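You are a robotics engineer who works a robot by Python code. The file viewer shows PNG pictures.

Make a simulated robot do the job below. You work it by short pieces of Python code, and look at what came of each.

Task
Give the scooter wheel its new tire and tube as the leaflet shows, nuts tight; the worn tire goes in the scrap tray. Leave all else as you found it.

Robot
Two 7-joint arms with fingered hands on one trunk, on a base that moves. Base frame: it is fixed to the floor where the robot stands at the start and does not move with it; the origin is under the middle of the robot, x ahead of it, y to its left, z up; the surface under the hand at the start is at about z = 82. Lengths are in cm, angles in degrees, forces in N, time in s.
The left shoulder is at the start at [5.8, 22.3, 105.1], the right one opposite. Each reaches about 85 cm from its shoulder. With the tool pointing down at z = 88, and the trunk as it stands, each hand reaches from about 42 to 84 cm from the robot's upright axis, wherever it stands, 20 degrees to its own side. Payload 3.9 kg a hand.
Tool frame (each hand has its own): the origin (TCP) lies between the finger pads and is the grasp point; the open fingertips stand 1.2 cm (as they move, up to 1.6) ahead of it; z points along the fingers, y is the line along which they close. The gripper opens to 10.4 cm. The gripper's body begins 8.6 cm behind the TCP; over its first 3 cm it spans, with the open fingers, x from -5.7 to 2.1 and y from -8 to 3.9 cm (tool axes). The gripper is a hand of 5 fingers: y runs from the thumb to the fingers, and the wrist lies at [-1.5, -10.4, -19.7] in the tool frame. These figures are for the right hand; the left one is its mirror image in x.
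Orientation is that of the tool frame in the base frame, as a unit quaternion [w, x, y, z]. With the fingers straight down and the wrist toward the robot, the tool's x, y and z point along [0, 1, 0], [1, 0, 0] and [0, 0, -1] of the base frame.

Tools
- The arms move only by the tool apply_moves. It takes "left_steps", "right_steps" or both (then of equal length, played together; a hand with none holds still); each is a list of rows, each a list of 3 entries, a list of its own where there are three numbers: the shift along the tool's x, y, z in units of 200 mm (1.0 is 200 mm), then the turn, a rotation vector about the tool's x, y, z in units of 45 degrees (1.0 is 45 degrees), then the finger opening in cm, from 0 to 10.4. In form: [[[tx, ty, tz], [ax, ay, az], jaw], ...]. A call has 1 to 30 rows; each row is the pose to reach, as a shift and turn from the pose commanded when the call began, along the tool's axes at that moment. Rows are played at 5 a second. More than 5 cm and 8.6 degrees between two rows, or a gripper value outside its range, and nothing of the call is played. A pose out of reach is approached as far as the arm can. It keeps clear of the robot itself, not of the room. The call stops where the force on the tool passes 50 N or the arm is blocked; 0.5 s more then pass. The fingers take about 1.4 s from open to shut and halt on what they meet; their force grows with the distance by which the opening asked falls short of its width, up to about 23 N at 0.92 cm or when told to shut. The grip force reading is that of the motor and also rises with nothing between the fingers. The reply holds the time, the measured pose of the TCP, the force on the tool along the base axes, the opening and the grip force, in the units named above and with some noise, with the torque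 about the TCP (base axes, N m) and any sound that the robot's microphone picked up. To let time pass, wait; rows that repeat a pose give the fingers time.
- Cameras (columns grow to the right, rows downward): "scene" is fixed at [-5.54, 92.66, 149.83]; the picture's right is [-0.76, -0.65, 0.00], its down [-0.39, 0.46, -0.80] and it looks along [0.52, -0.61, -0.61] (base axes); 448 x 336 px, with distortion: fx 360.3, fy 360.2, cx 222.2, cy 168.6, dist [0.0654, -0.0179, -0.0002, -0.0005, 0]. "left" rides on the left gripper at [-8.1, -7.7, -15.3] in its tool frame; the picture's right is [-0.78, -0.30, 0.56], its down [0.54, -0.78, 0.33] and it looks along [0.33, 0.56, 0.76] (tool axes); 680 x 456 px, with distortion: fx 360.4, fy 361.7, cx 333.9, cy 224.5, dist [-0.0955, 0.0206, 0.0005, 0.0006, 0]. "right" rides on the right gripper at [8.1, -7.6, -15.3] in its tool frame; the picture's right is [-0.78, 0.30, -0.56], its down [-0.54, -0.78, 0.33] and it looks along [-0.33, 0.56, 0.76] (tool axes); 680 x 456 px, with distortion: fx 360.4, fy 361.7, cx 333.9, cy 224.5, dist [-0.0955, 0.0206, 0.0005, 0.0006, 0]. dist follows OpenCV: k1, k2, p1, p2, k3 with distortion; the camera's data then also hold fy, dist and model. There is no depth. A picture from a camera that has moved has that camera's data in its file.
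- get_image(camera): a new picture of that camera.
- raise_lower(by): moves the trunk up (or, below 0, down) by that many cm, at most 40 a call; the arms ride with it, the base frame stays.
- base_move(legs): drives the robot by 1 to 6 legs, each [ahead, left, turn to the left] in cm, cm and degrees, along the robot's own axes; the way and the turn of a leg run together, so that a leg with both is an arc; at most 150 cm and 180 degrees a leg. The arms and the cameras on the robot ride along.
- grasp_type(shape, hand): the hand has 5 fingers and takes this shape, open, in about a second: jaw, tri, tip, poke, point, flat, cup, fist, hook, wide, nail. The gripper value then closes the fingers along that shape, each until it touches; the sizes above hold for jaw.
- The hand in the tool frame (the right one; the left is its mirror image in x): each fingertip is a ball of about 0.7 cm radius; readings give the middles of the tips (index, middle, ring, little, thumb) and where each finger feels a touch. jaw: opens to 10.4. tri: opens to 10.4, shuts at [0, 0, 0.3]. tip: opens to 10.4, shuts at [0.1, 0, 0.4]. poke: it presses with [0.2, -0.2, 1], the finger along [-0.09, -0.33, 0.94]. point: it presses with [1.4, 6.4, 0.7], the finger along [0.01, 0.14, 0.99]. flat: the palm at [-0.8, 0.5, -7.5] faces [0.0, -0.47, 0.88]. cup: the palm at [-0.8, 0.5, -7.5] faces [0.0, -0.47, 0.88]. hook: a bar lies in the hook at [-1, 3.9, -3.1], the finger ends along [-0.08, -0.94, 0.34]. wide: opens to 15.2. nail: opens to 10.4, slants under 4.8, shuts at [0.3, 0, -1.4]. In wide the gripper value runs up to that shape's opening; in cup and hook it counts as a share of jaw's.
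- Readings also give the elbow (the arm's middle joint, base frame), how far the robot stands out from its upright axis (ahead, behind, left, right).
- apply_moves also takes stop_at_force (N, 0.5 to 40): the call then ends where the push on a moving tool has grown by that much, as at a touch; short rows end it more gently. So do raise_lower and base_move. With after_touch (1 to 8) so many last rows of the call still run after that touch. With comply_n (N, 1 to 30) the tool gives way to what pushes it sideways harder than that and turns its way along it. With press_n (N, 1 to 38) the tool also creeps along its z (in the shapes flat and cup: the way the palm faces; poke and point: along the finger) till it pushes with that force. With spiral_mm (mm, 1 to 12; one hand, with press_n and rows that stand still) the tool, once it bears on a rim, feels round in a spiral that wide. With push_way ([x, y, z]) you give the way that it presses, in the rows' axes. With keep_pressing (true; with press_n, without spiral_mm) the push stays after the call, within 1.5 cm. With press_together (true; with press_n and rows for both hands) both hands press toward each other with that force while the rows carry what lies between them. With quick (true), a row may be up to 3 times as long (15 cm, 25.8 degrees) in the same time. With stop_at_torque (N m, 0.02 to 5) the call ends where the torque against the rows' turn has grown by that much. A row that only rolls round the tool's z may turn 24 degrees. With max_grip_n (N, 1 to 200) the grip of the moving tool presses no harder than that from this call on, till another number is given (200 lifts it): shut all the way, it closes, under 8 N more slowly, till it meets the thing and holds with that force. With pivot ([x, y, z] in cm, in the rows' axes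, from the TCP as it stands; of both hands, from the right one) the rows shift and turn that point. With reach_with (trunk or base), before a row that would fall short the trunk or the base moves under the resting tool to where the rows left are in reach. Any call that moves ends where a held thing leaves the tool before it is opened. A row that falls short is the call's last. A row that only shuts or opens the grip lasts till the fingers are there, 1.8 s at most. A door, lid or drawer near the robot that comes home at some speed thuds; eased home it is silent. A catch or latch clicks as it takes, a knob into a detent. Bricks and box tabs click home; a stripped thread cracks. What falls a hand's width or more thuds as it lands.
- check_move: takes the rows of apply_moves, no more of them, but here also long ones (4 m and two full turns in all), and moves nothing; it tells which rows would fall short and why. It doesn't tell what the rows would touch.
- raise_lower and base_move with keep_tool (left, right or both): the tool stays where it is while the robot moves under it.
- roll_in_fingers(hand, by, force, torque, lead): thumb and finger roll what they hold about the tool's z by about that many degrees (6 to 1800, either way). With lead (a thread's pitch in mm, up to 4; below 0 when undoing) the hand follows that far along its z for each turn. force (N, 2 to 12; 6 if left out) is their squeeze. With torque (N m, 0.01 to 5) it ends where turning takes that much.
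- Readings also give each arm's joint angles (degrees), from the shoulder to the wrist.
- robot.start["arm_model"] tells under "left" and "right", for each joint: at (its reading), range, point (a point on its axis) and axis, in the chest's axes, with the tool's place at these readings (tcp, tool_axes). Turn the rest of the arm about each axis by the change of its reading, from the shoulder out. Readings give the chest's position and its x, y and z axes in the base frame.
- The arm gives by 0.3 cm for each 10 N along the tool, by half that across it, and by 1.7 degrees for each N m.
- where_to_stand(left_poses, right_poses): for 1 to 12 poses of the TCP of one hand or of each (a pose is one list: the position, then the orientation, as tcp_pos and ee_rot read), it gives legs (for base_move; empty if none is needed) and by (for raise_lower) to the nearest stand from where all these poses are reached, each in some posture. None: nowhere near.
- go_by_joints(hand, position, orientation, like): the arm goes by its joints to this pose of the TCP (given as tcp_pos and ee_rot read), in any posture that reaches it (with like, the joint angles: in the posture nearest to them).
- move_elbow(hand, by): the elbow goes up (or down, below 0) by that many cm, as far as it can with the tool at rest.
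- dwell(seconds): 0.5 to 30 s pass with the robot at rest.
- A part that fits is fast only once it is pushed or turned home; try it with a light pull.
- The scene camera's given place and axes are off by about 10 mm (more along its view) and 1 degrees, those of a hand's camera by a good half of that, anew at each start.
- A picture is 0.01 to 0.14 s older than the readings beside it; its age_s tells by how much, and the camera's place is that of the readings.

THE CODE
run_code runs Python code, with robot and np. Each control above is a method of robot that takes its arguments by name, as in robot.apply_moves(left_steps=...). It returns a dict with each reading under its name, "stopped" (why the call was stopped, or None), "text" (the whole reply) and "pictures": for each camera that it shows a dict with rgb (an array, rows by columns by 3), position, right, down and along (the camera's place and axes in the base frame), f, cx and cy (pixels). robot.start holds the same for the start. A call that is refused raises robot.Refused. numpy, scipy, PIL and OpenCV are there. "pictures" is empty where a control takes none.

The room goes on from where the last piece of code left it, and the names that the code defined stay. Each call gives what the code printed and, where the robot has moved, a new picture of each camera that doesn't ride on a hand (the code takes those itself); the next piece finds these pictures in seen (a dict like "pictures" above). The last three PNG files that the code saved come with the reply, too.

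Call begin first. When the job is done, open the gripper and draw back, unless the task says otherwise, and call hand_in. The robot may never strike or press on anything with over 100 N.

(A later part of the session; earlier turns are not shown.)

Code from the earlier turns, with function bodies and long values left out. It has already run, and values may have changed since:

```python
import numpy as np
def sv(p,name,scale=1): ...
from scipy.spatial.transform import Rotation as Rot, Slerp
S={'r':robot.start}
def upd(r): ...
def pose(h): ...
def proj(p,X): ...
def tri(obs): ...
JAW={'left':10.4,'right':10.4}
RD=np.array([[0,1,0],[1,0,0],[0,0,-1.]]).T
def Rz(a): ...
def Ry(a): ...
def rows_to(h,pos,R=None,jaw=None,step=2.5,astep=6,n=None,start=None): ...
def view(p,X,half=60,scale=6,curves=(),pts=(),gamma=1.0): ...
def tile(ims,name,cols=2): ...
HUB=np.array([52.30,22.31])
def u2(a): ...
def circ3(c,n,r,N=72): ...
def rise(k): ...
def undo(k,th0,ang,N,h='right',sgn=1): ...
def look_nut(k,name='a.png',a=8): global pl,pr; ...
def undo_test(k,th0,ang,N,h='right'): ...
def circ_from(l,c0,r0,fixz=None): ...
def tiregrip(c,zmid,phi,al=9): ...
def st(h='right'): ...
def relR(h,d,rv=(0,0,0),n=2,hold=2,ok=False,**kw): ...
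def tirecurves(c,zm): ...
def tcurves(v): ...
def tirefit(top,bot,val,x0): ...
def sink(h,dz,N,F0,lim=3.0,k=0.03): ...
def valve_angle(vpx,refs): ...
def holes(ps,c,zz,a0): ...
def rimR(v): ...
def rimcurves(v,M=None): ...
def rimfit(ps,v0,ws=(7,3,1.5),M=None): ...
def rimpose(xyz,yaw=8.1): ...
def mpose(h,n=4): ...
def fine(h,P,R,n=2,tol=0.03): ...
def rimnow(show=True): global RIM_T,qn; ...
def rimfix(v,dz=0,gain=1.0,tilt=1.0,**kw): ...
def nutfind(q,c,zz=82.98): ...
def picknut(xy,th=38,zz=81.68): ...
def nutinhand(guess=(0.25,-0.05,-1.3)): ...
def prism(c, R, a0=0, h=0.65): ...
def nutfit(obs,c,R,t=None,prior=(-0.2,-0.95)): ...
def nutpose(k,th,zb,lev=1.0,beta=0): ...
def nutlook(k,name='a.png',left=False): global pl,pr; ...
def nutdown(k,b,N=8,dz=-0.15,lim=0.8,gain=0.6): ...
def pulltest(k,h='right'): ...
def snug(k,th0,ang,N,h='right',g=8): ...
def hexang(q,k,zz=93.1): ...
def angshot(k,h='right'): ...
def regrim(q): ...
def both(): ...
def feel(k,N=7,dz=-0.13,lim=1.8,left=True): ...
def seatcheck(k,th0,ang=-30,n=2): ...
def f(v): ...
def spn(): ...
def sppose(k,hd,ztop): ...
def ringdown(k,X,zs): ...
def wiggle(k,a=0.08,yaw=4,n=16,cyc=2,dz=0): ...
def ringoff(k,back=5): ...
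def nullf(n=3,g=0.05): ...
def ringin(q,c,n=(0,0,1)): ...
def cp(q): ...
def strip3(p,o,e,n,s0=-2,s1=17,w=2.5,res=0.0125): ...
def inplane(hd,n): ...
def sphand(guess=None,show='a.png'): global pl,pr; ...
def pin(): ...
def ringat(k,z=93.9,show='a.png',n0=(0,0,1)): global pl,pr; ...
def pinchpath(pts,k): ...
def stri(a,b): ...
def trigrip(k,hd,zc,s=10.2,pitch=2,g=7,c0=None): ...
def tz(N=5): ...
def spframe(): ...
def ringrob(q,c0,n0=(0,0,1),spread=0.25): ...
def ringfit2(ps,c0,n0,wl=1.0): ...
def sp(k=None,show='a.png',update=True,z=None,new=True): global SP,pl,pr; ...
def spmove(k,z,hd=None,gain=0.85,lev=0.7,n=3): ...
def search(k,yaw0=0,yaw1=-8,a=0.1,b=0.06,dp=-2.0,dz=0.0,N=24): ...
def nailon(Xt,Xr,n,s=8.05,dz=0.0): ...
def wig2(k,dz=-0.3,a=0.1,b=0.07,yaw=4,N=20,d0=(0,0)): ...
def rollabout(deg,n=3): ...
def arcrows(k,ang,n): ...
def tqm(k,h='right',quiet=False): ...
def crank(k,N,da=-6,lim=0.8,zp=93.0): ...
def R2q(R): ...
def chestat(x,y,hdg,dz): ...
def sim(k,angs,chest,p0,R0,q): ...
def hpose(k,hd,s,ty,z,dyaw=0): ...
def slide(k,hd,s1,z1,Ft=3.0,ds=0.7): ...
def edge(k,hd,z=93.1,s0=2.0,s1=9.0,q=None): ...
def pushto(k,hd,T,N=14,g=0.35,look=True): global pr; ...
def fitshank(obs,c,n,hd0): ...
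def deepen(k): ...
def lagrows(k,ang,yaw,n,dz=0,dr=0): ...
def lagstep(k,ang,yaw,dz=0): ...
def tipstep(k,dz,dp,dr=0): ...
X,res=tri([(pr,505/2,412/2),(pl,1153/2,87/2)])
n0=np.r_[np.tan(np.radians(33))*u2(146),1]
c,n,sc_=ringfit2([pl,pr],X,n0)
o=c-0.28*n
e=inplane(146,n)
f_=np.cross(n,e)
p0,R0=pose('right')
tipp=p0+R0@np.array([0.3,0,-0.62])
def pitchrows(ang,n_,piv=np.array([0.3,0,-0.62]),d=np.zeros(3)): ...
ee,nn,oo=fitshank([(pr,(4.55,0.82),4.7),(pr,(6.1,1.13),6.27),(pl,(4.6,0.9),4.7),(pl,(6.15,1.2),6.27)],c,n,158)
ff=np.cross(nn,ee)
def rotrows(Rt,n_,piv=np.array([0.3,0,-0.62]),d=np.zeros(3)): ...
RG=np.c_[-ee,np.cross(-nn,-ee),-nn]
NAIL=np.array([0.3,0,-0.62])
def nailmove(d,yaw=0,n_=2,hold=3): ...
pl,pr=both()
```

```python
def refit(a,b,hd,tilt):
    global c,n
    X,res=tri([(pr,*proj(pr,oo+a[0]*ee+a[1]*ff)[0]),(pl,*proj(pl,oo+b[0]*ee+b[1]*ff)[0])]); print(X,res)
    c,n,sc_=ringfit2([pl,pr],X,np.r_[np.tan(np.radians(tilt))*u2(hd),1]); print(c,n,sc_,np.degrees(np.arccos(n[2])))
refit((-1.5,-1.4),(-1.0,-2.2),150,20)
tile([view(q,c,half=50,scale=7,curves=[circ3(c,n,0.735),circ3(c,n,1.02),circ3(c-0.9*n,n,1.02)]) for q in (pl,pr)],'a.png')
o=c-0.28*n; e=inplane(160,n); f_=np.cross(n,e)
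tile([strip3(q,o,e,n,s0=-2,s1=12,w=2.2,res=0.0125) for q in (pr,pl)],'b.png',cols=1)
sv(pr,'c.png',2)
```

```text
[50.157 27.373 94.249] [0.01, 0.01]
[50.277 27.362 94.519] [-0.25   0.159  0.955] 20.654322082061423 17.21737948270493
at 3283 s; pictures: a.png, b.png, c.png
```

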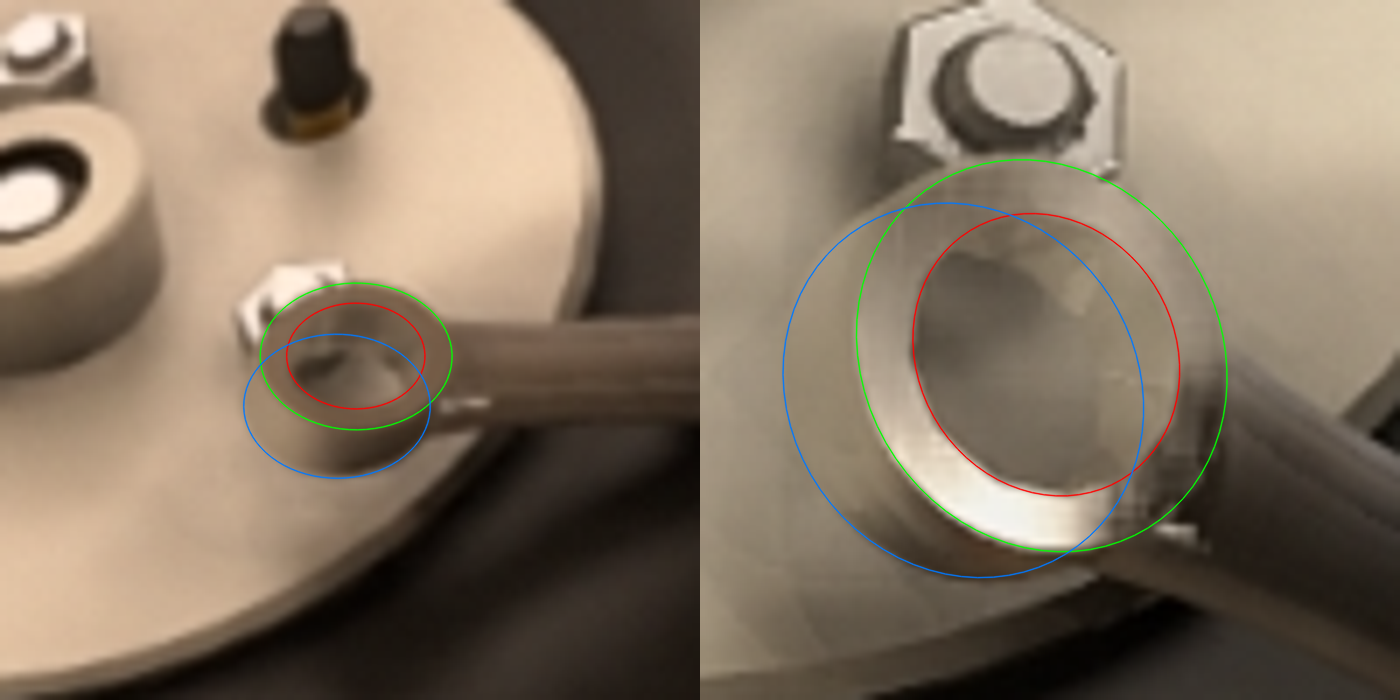

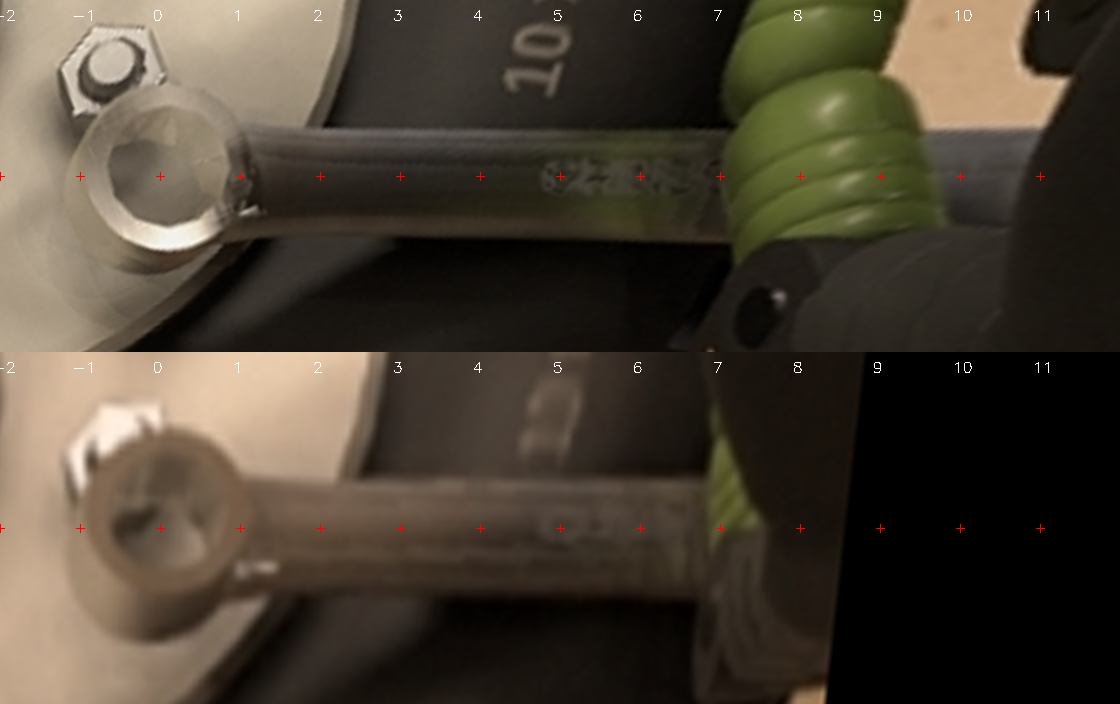

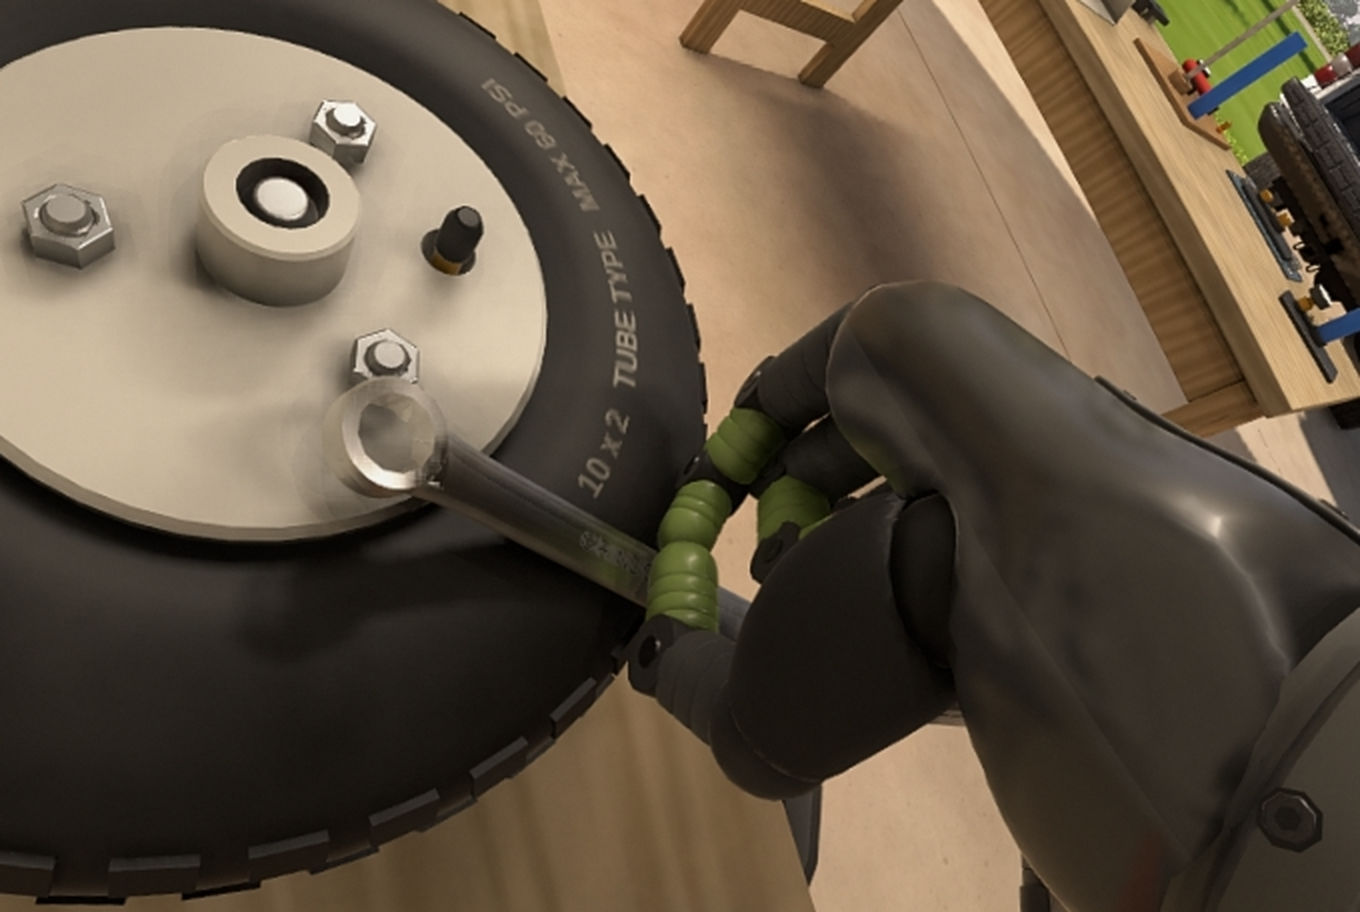

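```python
ee,nn,oo=fitshank([(pr,(4.75,0.0),4.7),(pl,(4.75,0.05),4.7)],c,n,160); ff=np.cross(nn,ee)
def nailst():
    p,R=pose('right'); return (p+R@NAIL-oo)@np.c_[ee,ff,nn]
print(nailst(), np.degrees(np.arctan2(*(-pose('right')[1][:2,0])[::-1])))
F=np.array(S['r']['right_mean force'])
for i in range(4):
    dn=np.clip((F@nn-4.0)*0.035,-0.09,0.06)
    F=nailmove(-0.15*ee-0.05*ff+dn*nn,yaw=2.8,n_=2)
pl,pr=both(); print(nailst())
tile([strip3(q,oo,ee,nn,s0=-2,s1=12,w=2.2,res=0.0125) for q in (pr,pl)],'b.png',cols=1)
```

```text
hd 159.6 pitch -16.0 [-0.002  0.001 -0.001] [ 0.2 -0.1 -0.2  0.2 -0.   0.  -0. ]
[ 7.454  0.257 -0.089] 149.25511093252018
nail [43.74 29.53 92.06] r 11.20 F(e,f,n) [0.6 1.2 4.2] w 0.0 None
['stopped in row 5 (right hand): the held thing left the tool; the commanded pose is now the measured one']
nail [44.   29.54 92.32] r 11.01 F(e,f,n) [ 0.  -0.5  2.4] w 0.0 None
nail [44.   29.47 92.27] r 10.96 F(e,f,n) [0.5 0.8 4.2] w 0.0 None
nail [44.32 29.31 92.39] r 10.61 F(e,f,n) [-0.   0.   3.9] w 0.0 None
[ 6.601  0.225 -0.05 ]
at 3289 s; pictures: scene, b.png
```

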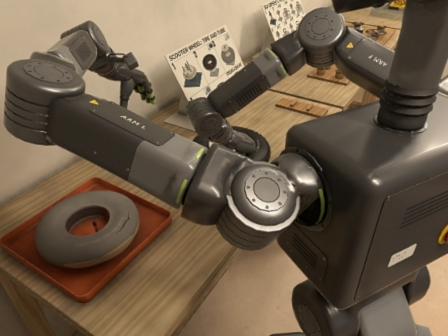

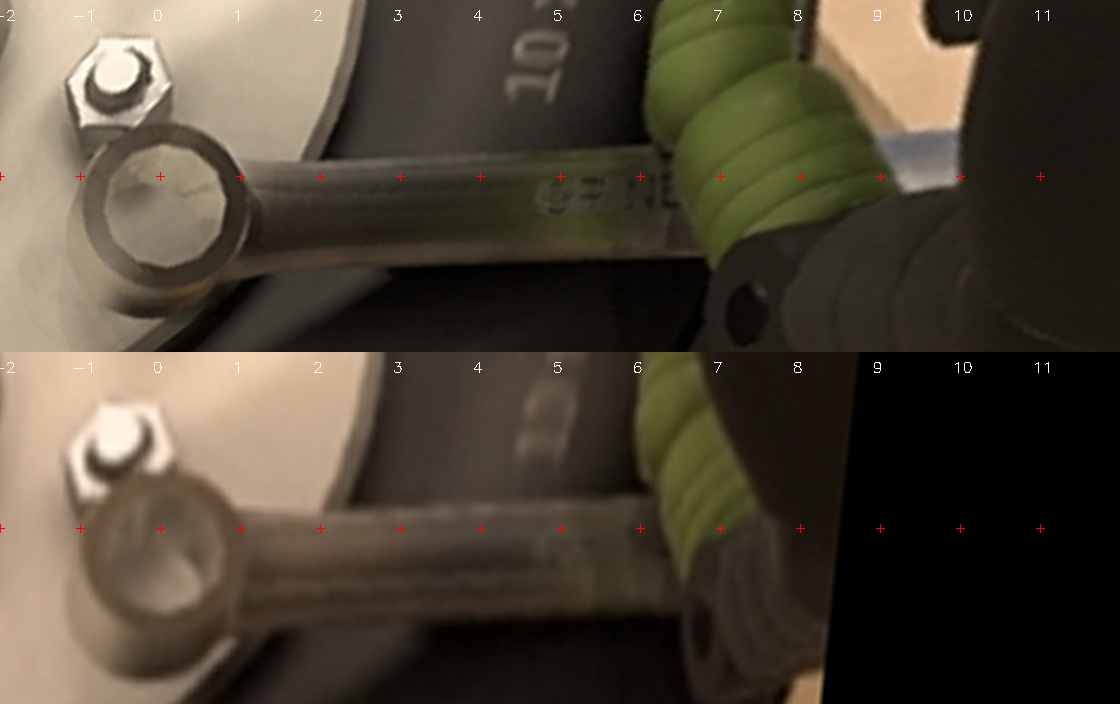

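```python
F=np.array(S['r']['right_mean force'])
for i in range(3):
    dn=np.clip((F@nn-3.2)*0.035,-0.06,0.06)
    F=nailmove(-0.15*ff+dn*nn+0.03*ee,yaw=0.6,n_=2)
pl,pr=both(); print(nailst(), np.degrees(np.arctan2(*(-pose('right')[1][:2,0])[::-1])),S['r']['right_fingertips'])
c,n,sc_=ringfit2([pl,pr],c-0.4*ff,n); print(c,n,sc_)
tile([strip3(q,oo,ee,nn,s0=-2,s1=12,w=2.2,res=0.0125) for q in (pr,pl)],'b.png',cols=1)
```

```text
nail [44.3  29.56 92.32] r 10.80 F(e,f,n) [0.2 0.  1.5] w 0.0 None
nail [44.33 29.79 92.18] r 10.93 F(e,f,n) [-0.1  0.3  0.9] w 0.0 None
nail [44.4  29.84 91.95] r 10.92 F(e,f,n) [0.1 0.2 1.6] w 0.0 None
[ 6.832 -0.331 -0.398] 162.29035166664494 [[0.45, 0.18, -1.63], [-0.95, -0.34, -5.68], [-2.48, -0.54, -6.5], [-3.63, -0.6, -6.92], [0.04, -0.23, -1.66]]
[50.699 27.126 94.918] [-0.295  0.127  0.947] 17.667781342272416
at 3295 s; pictures: scene, b.png
```

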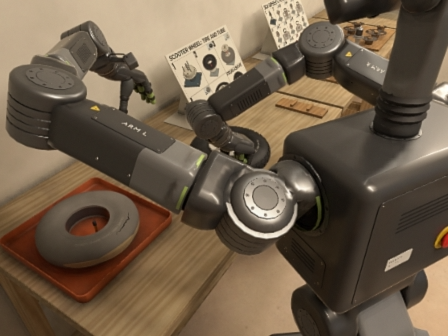

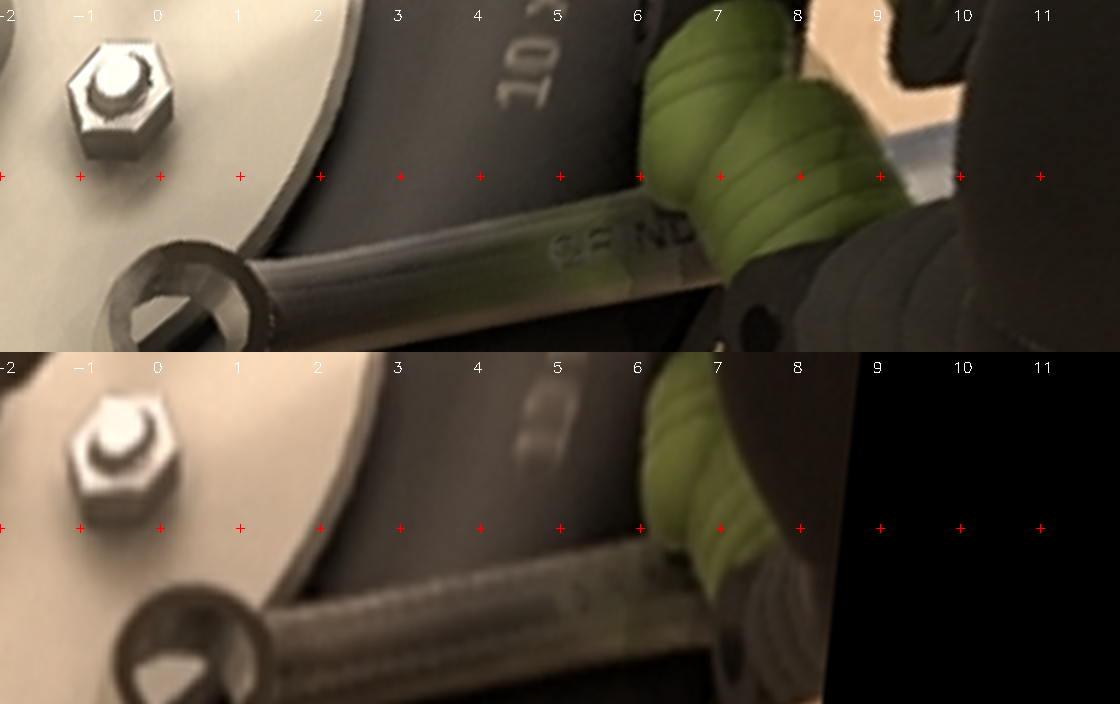

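```python
refit((0.35,-1.8),(0.4,-1.7),165,18)
tile([view(q,c,half=50,scale=7,curves=[circ3(c,n,0.735),circ3(c,n,1.02),circ3(c-0.9*n,n,1.02)]) for q in (pl,pr)],'a.png')
o,e,f_=oo,ee,ff
ee,nn,oo=fitshank([(pr,(4.88,-0.95),4.7),(pr,(6.5,-0.7),6.27),(pl,(4.95,-0.9),4.7)],c,n,171); ff=np.cross(nn,ee); print(nailst(),nn,'CoM r',np.linalg.norm((oo+7.5*ee)[:2]-HUB))
tile([strip3(q,oo,ee,nn,s0=-2,s1=12,w=2.2,res=0.0125) for q in (pr,pl)],'b.png',cols=1)
p0,R0=pose('right'); X=p0+R0@NAIL
tile([view(pr,X,half=60,scale=6,pts=[X,oo+6.8*ee]),view(pl,X,half=40,scale=9,pts=[X,oo+6.8*ee])],'c.png')
```

```text
[50.713 29.276 94.377] [0.03, 0.03]
[50.696 29.253 94.29 ] [-0.232  0.13   0.964] 21.049618568937746 15.461563569317825
hd 170.5 pitch -14.3 [ 0.013 -0.082  0.029] [ 0.5  0.9  0.1 -0.7 -0.5  0.7  0.1 -0.7  0.2]
[ 6.722  0.303 -0.464] [-0.228  0.13   0.965] CoM r 11.830097661182052
at 3295 s; pictures: a.png, b.png, c.png
```

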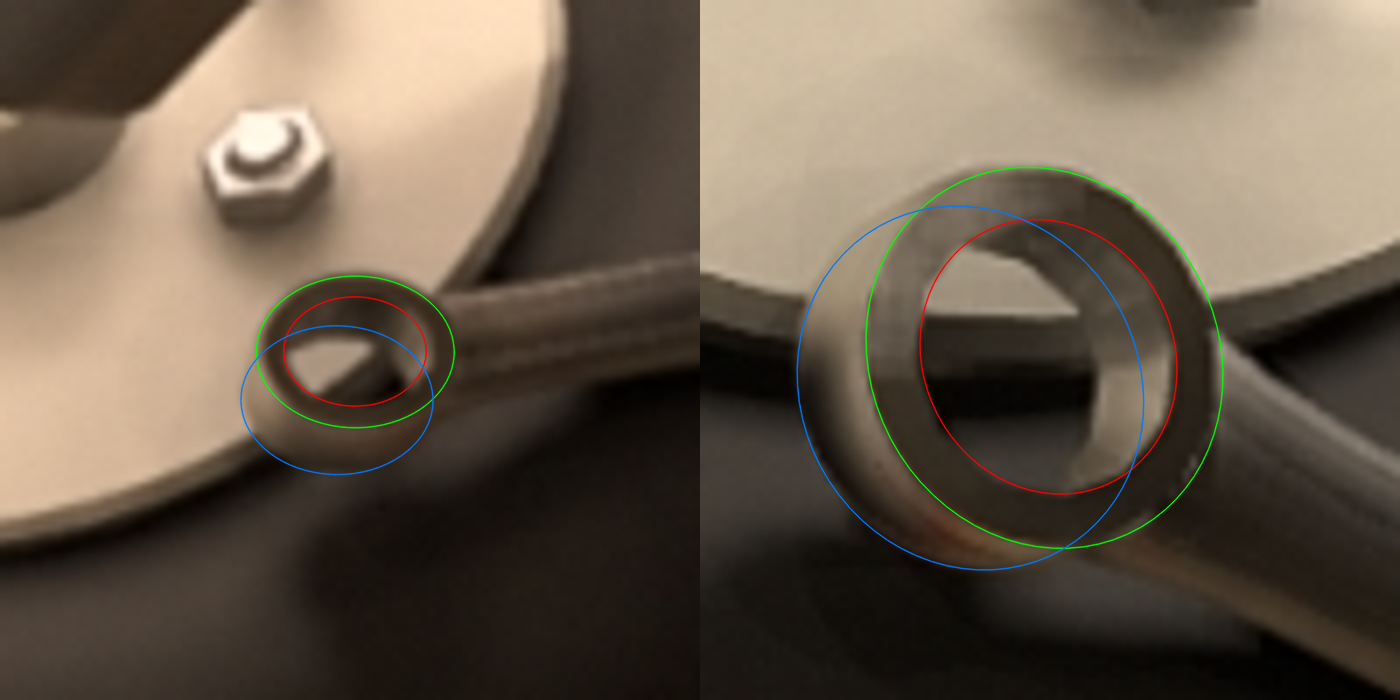

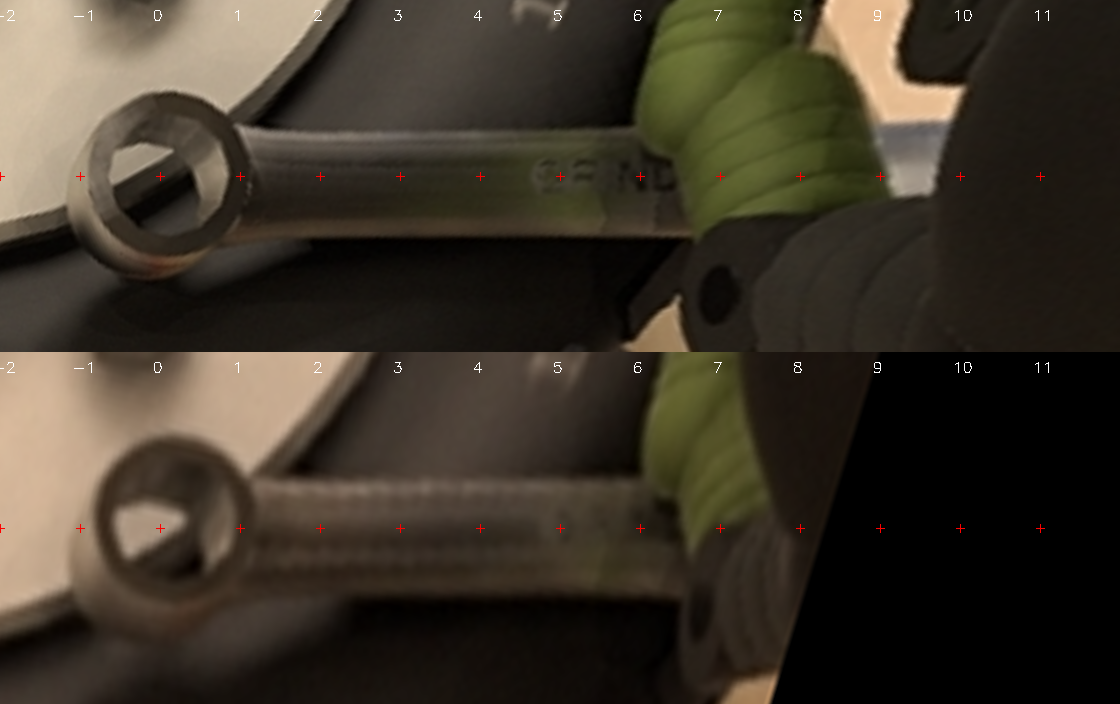

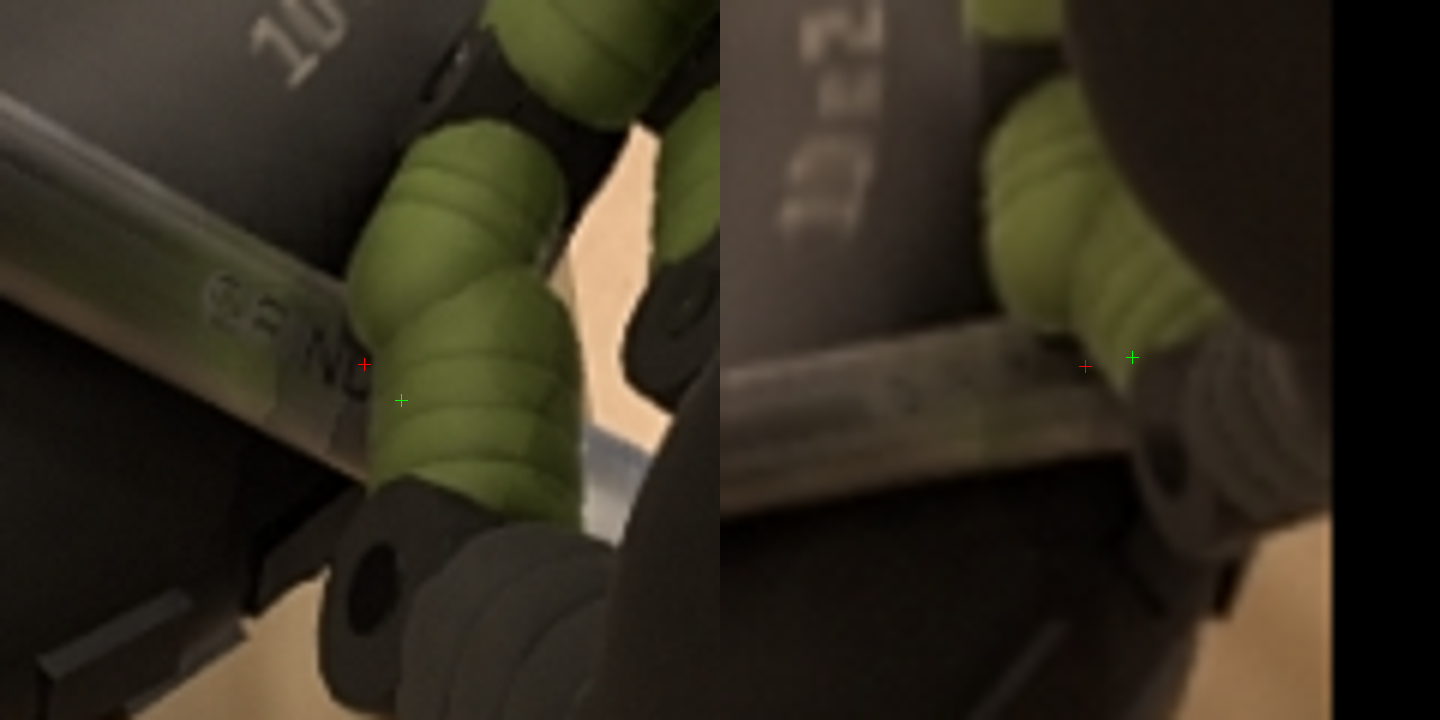

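```python
F=np.array(S['r']['right_mean force'])
for i in range(3):
    if F@nn>3.2: break
    F=nailmove(-0.07*nn,n_=1)
for i in range(2):
    dn=np.clip((F@nn-4.0)*0.035,-0.08,0.06)
    F=nailmove(-0.2*ee+dn*nn,n_=2)
pl,pr=both(); print(nailst(),S['r']['right_fingertips'])
tile([strip3(q,oo,ee,nn,s0=-3,s1=11,w=2.2,res=0.0125) for q in (pr,pl)],'b.png',cols=1)
```

```text
nail [44.43 29.89 92.05] r 10.93 F(e,f,n) [-0.2 -0.1  3.1] w 0.0 None
nail [44.44 29.87 92.06] r 10.91 F(e,f,n) [0.2 0.2 5.3] w 0.0 None
nail [44.5  29.85 92.35] r 10.85 F(e,f,n) [1.3 0.3 4.1] w 0.0 None
nail [44.75 29.83 92.2 ] r 10.66 F(e,f,n) [1.1 0.5 4.1] w 0.0 None
[ 6.302  0.285 -0.299] [[0.52, 0.16, -1.51], [-0.74, -0.36, -5.02], [-2.53, -0.53, -6.0], [-3.6, -0.81, -6.56], [-0.08, -0.26, -1.54]]
at 3305 s; pictures: scene, b.png
```

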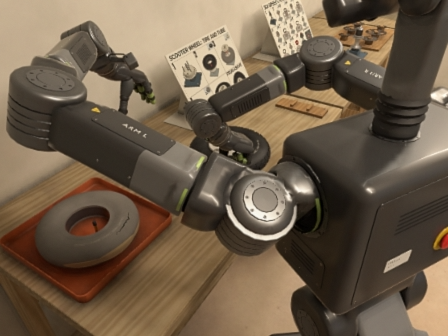

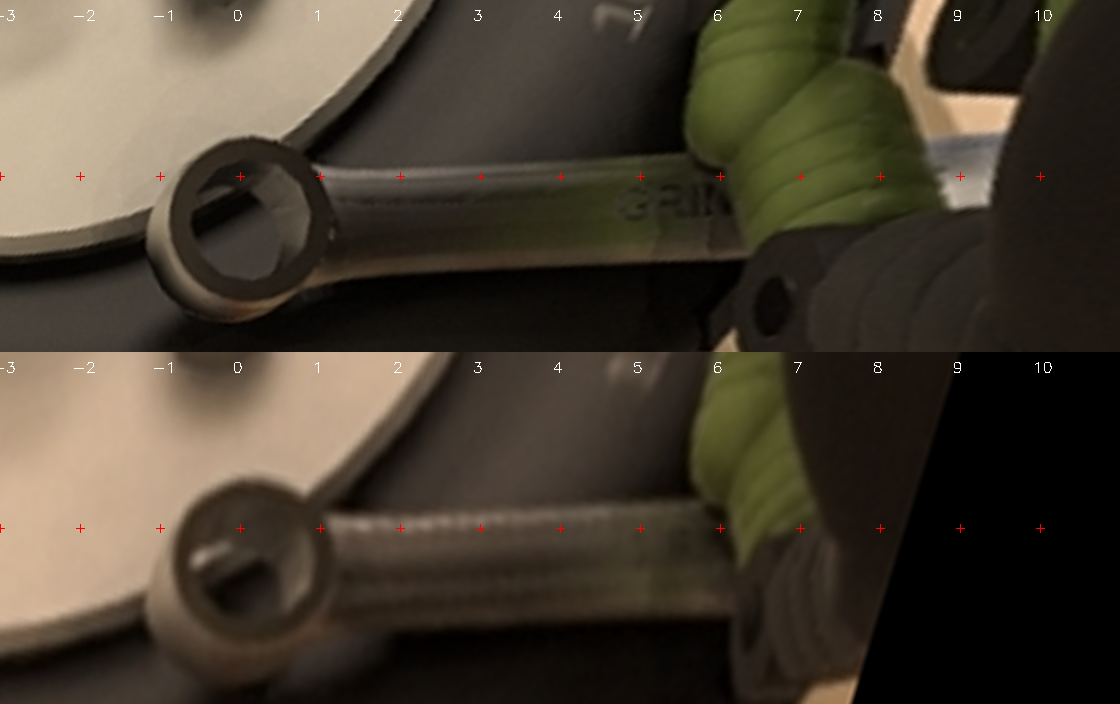

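```python
refit((0.15,-0.55),(0.15,-0.35),170,16)
o,e,f_=oo,ee,ff
ee,nn,oo=fitshank([(pr,(4.72,-0.38),4.7),(pr,(5.6,-0.33),5.55),(pl,(4.8,-0.25),4.7)],c,n,173); ff=np.cross(nn,ee); print(nailst(),nn,'CoM r',np.linalg.norm((oo+7.5*ee)[:2]-HUB))
tile([strip3(q,oo,ee,nn,s0=-3,s1=11,w=2.2,res=0.0125) for q in (pr,pl)],'b.png',cols=1)
tile([view(q,c,half=50,scale=7,curves=[circ3(c,n,0.735),circ3(c,n,1.02),circ3(c-0.9*n,n,1.02)]) for q in (pl,pr)],'a.png')
print(S['r']['right_joint angles'],S['r']['right_elbow'],S['r']['right_gripper_force'],[l for l in S['r']['text'].split('\n') if 'allow' in l])
def nailrows(d,yaw=0,n_=2,jaw=None):
    p0,R0=pose('right'); c0=p0+R0@NAIL; rows=[]
    for i in range(1,n_+1):
        Rk=Rz(yaw*i/n_)@R0; pk=c0+np.array(d)*i/n_-Rk@NAIL
        rows.append([list(R0.T@(pk-p0)/20),list(R0.T@np.array([0,0,yaw*i/n_])/45),float(JAW['right'] if jaw is None else jaw)])
    return rows
print(robot.check_move(right_steps=nailrows(-6.3*ee,8,10))['text'][:100])
```

```text
[50.877 30.015 94.7  ] [0.0, 0.0]
[50.808 29.81  94.311] [-0.243  0.11   0.964] 20.539080214621826 15.479972156354457
hd 173.6 pitch -13.9 [ 0.001 -0.012  0.01 ] [ 0.6 -0.1  0.2 -0.2 -0.5  1.2  0.  -0.1  0.1]
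[ 6.335  0.6   -0.362] [-0.229  0.108  0.967] CoM r 11.977034515017051
[100.8, -8.7, -109.1, 79.5, 94.1, -108.4, 172.1] [30.39, 16.02, 120.53] 12.1 []
every row is in reach
right fingertips at the last pose, as now bent (base frame): [[51.0, 28.9, 94.
at 3307 s; pictures: scene, b.png, a.png
```

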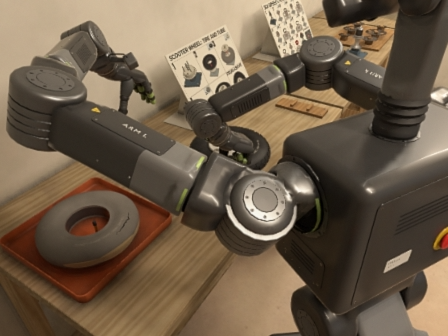

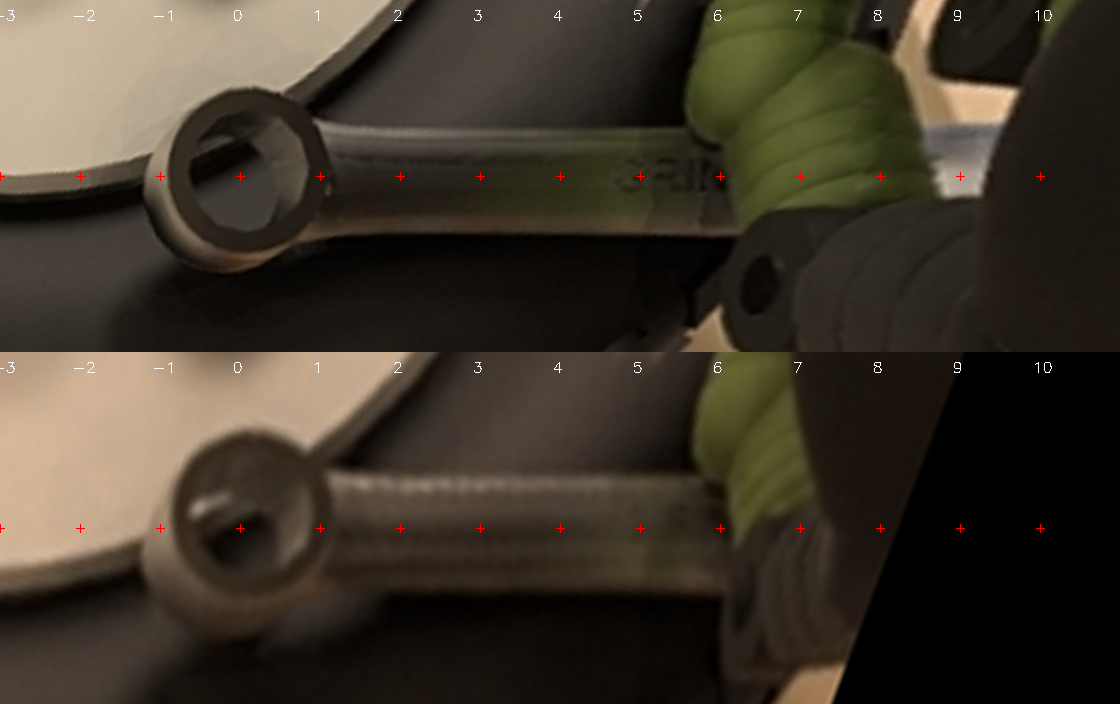

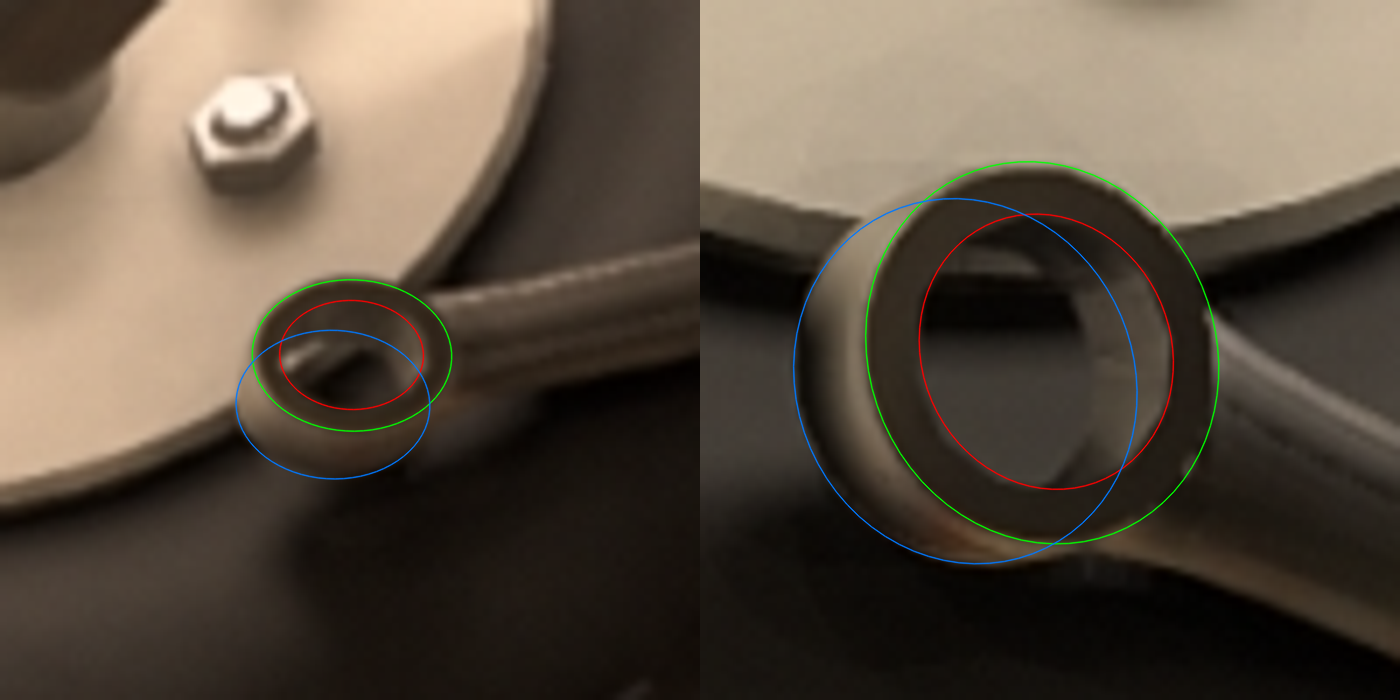

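```python
rows=nailrows(-3.1*ee+0.1*nn-0.05*ff,8,10)
r=upd(robot.apply_moves(right_steps=rows+[rows[-1]]*2)); print(r['stopped'])
pl,pr=both(); print(nailst(),(np.array(S['r']['right_mean force'])@np.c_[ee,ff,nn]).round(2),S['r'].get('right_touch'),S['r']['right_fingertips'])
tile([strip3(q,oo,ee,nn,s0=-3,s1=11,w=2.6,res=0.0125) for q in (pr,pl)],'b.png',cols=1)
sv(pl,'a.png',2)
```

```text
None
[ 3.195  0.586 -0.45 ] [0.15 0.15 0.19] None [[0.56, 0.21, -1.36], [-0.94, -0.44, -4.94], [-2.47, -0.74, -5.74], [-3.61, -0.8, -6.4], [-0.1, -0.3, -1.59]]
at 3314 s; pictures: scene, b.png, a.png
```

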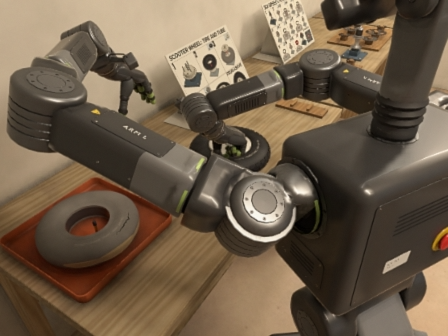

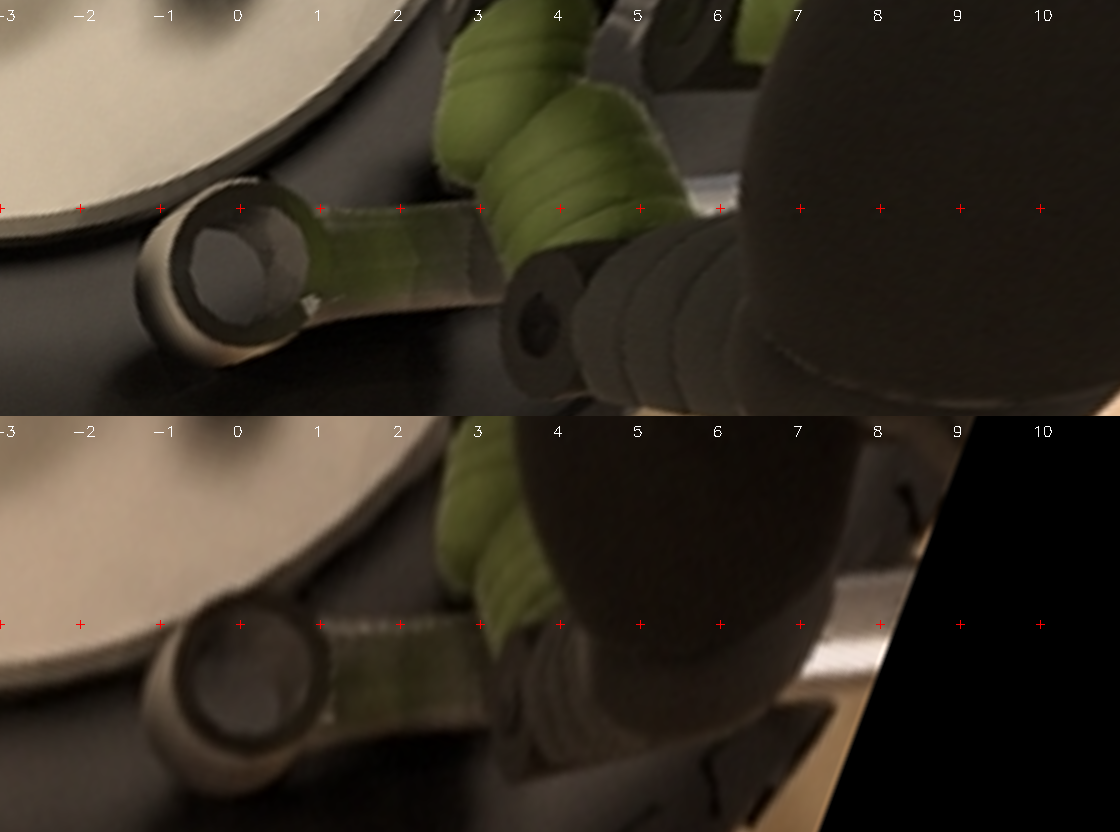

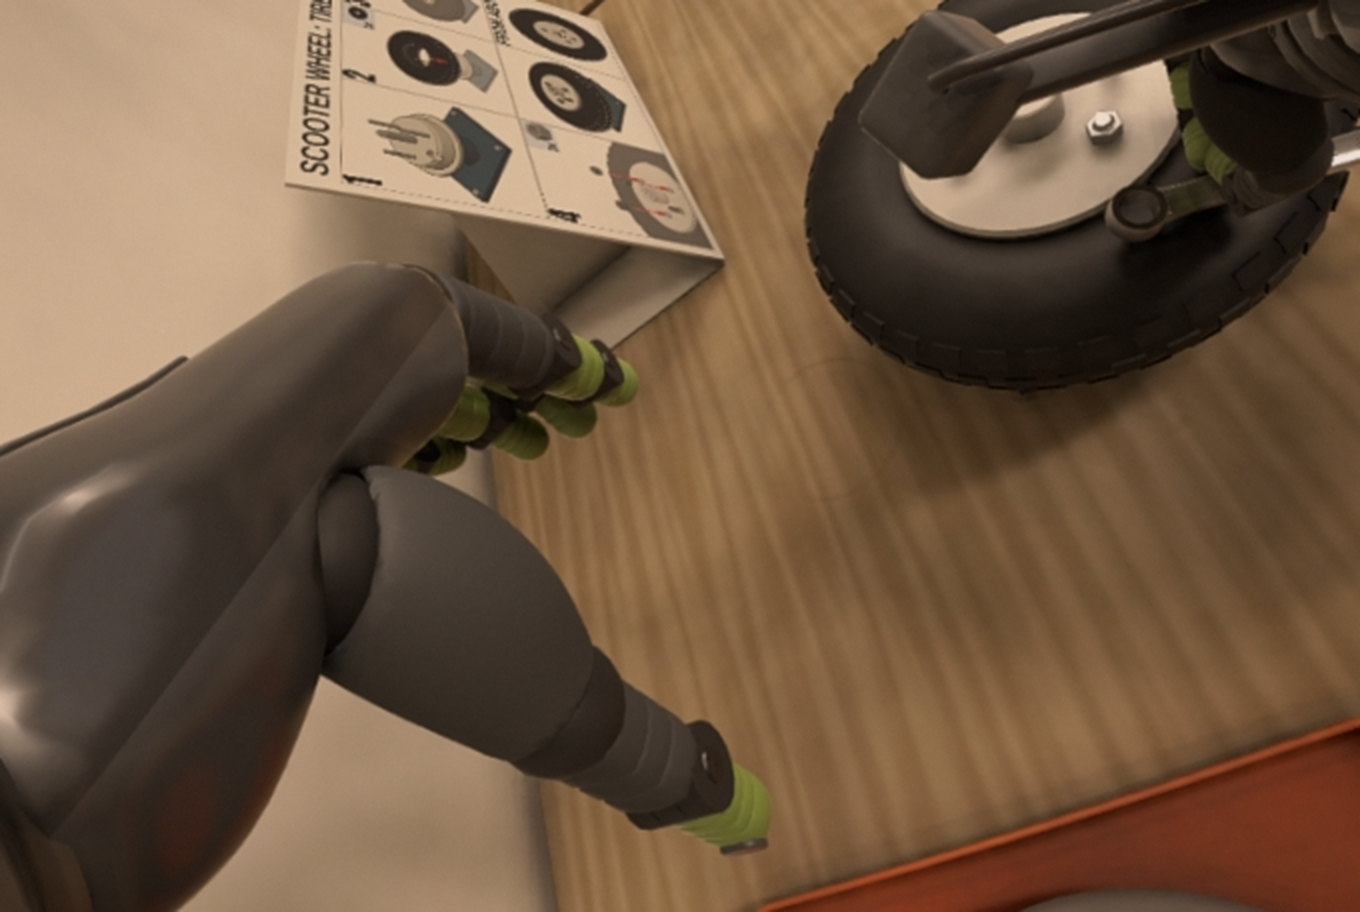

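```python
refit((0.1,-0.68),(0.15,-0.6),175,15)
tile([view(q,c,half=50,scale=7,curves=[circ3(c,n,0.735),circ3(c,n,1.02),circ3(c-0.9*n,n,1.02)]) for q in (pl,pr)],'a.png')
r=upd(robot.grasp_type(shape='point',hand='left')); print(r['left_fingertips'],r['left_joint angles'],r['left_elbow'],r['right_elbow'],pose('right')[0])
def Rx(a): return Rot.from_euler('x',a,degrees=True).as_matrix()
TIPL=np.array([-1.4,6.4,0.7])
def lpose(X,th,tilt,roll=0):
    R=Rz(th)@RD@Rx(-tilt)@Ry(roll); return np.array(X)-R@TIPL,R
for th in (-90,-105,-120):
    for tl in (30,45,60):
        P,R=lpose(c+[0,0,0.3],th,tl); P0=P+np.r_[-9*u2(th+25),3]
        rows=rows_to('left',P0,R,None,n=8); p0,R0=pose('left')
        for k in (1,2,3,4): rows.append([list(R0.T@(P0+(P-P0)*k/4-p0)/20),rows[7][1],10.4])
        print(th,tl,(R[:,2]).round(2),'wrist',(P+R@[1.5,-10.4,-19.7]).round(0),'cam',(P+R@[-8.1,-7.7,-15.3]).round(0),robot.check_move(left_steps=rows)['text'].split('\n')[0][:190])
```

```text
[50.87  30.479 94.085] [0.04, 0.04]
[50.895 30.506 94.133] [-0.245  0.14   0.959] 19.283736772793166 16.41156231617536
[[-1.3, 6.03, 0.23], [1.0, -0.81, -5.21], [2.46, -1.16, -5.66], [3.6, -1.04, -6.0], [-1.92, 3.3, -2.65]] [-58.9, 137.1, 61.2, 72.8, 134.1, -57.7, -39.0] [43.51, 73.85, 127.3] [30.49, 15.06, 117.47] [47.55 29.54 92.26]
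-90 30 [ 0.   -0.5  -0.87] wrist [ 54.  55. 104.] cam [ 44.  51. 101.] left hand would fall short: row 8, 9, 10, 11, 12 (row 8: joint 1, 5 at its end (1 is at the shoulder); short by 0.6 cm and 1.0 degrees; another posture of the arm reaches the last pose; with
-90 45 [ 0.   -0.71 -0.71] wrist [54. 57. 97.] cam [44. 52. 96.] left hand would fall short: row 6, 7, 8, 9, 10, 11, 12 (row 6: joint 1, 5 at its end (1 is at the shoulder); short by 2.5 cm and 5.0 degrees; another posture of the arm reaches the last pose
-90 60 [ 0.   -0.87 -0.5 ] wrist [54. 57. 90.] cam [44. 51. 90.] left hand would fall short: row 4, 5, 6, 7, 8, 9, 10, 11, 12 (row 4: joint 1, 5 at its end (1 is at the shoulder); short by 0.5 cm and 2.0 degrees; another posture of the arm reaches the las
-105 30 [-0.13 -0.48 -0.87] wrist [ 60.  54. 104.] cam [ 50.  52. 101.] left hand would fall short: row 7, 8, 9, 10, 11, 12 (row 7: joint 1, 5 at its end (1 is at the shoulder); short by 2.1 cm and 5.0 degrees; another posture of the arm reaches the last pose; w
-105 45 [-0.18 -0.68 -0.71] wrist [61. 55. 97.] cam [50. 53. 96.] left hand would fall short: row 5, 6, 7, 8, 9, 10, 11, 12 (row 5: joint 1, 5 at its end (1 is at the shoulder); short by 1.9 cm and 5.0 degrees; another posture of the arm reaches the last p
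-105 60 [-0.22 -0.84 -0.5 ] wrist [60. 55. 90.] cam [50. 52. 90.] left hand would fall short: row 4, 5, 6, 7, 8, 9, 10, 11, 12 (row 4: joint 1, 5 at its end (1 is at the shoulder); short by 1.8 cm and 6.0 degrees; another posture of the arm reaches the las
-120 30 [-0.25 -0.43 -0.87] wrist [ 66.  50. 104.] cam [ 55.  51. 101.] left hand would fall short: row 5, 6, 7, 8, 9, 10, 11, 12 (row 5: joint 1, 5 at its end (1 is at the shoulder); short by 0.7 cm and 2.0 degrees; another posture of the arm reaches the last p
-120 45 [-0.35 -0.61 -0.71] wrist [67. 52. 97.] cam [56. 52. 96.] left hand would fall short: row 4, 5, 6, 7, 8, 9, 10, 11, 12 (row 4: joint 1, 5 at its end (1 is at the shoulder); short by 1.1 cm and 4.0 degrees; another posture of the arm reaches the las
-120 60 [-0.43 -0.75 -0.5 ] wrist [66. 52. 90.] cam [56. 52. 90.] left hand would fall short: row 3, 4, 5, 6, 7, 8, 9, 10, 11, 12 (row 3: joint 1, 5 at its end (1 is at the shoulder); short by 0.6 cm and 3.0 degrees; another posture of the arm reaches the
at 3321 s; pictures: scene, a.png
```

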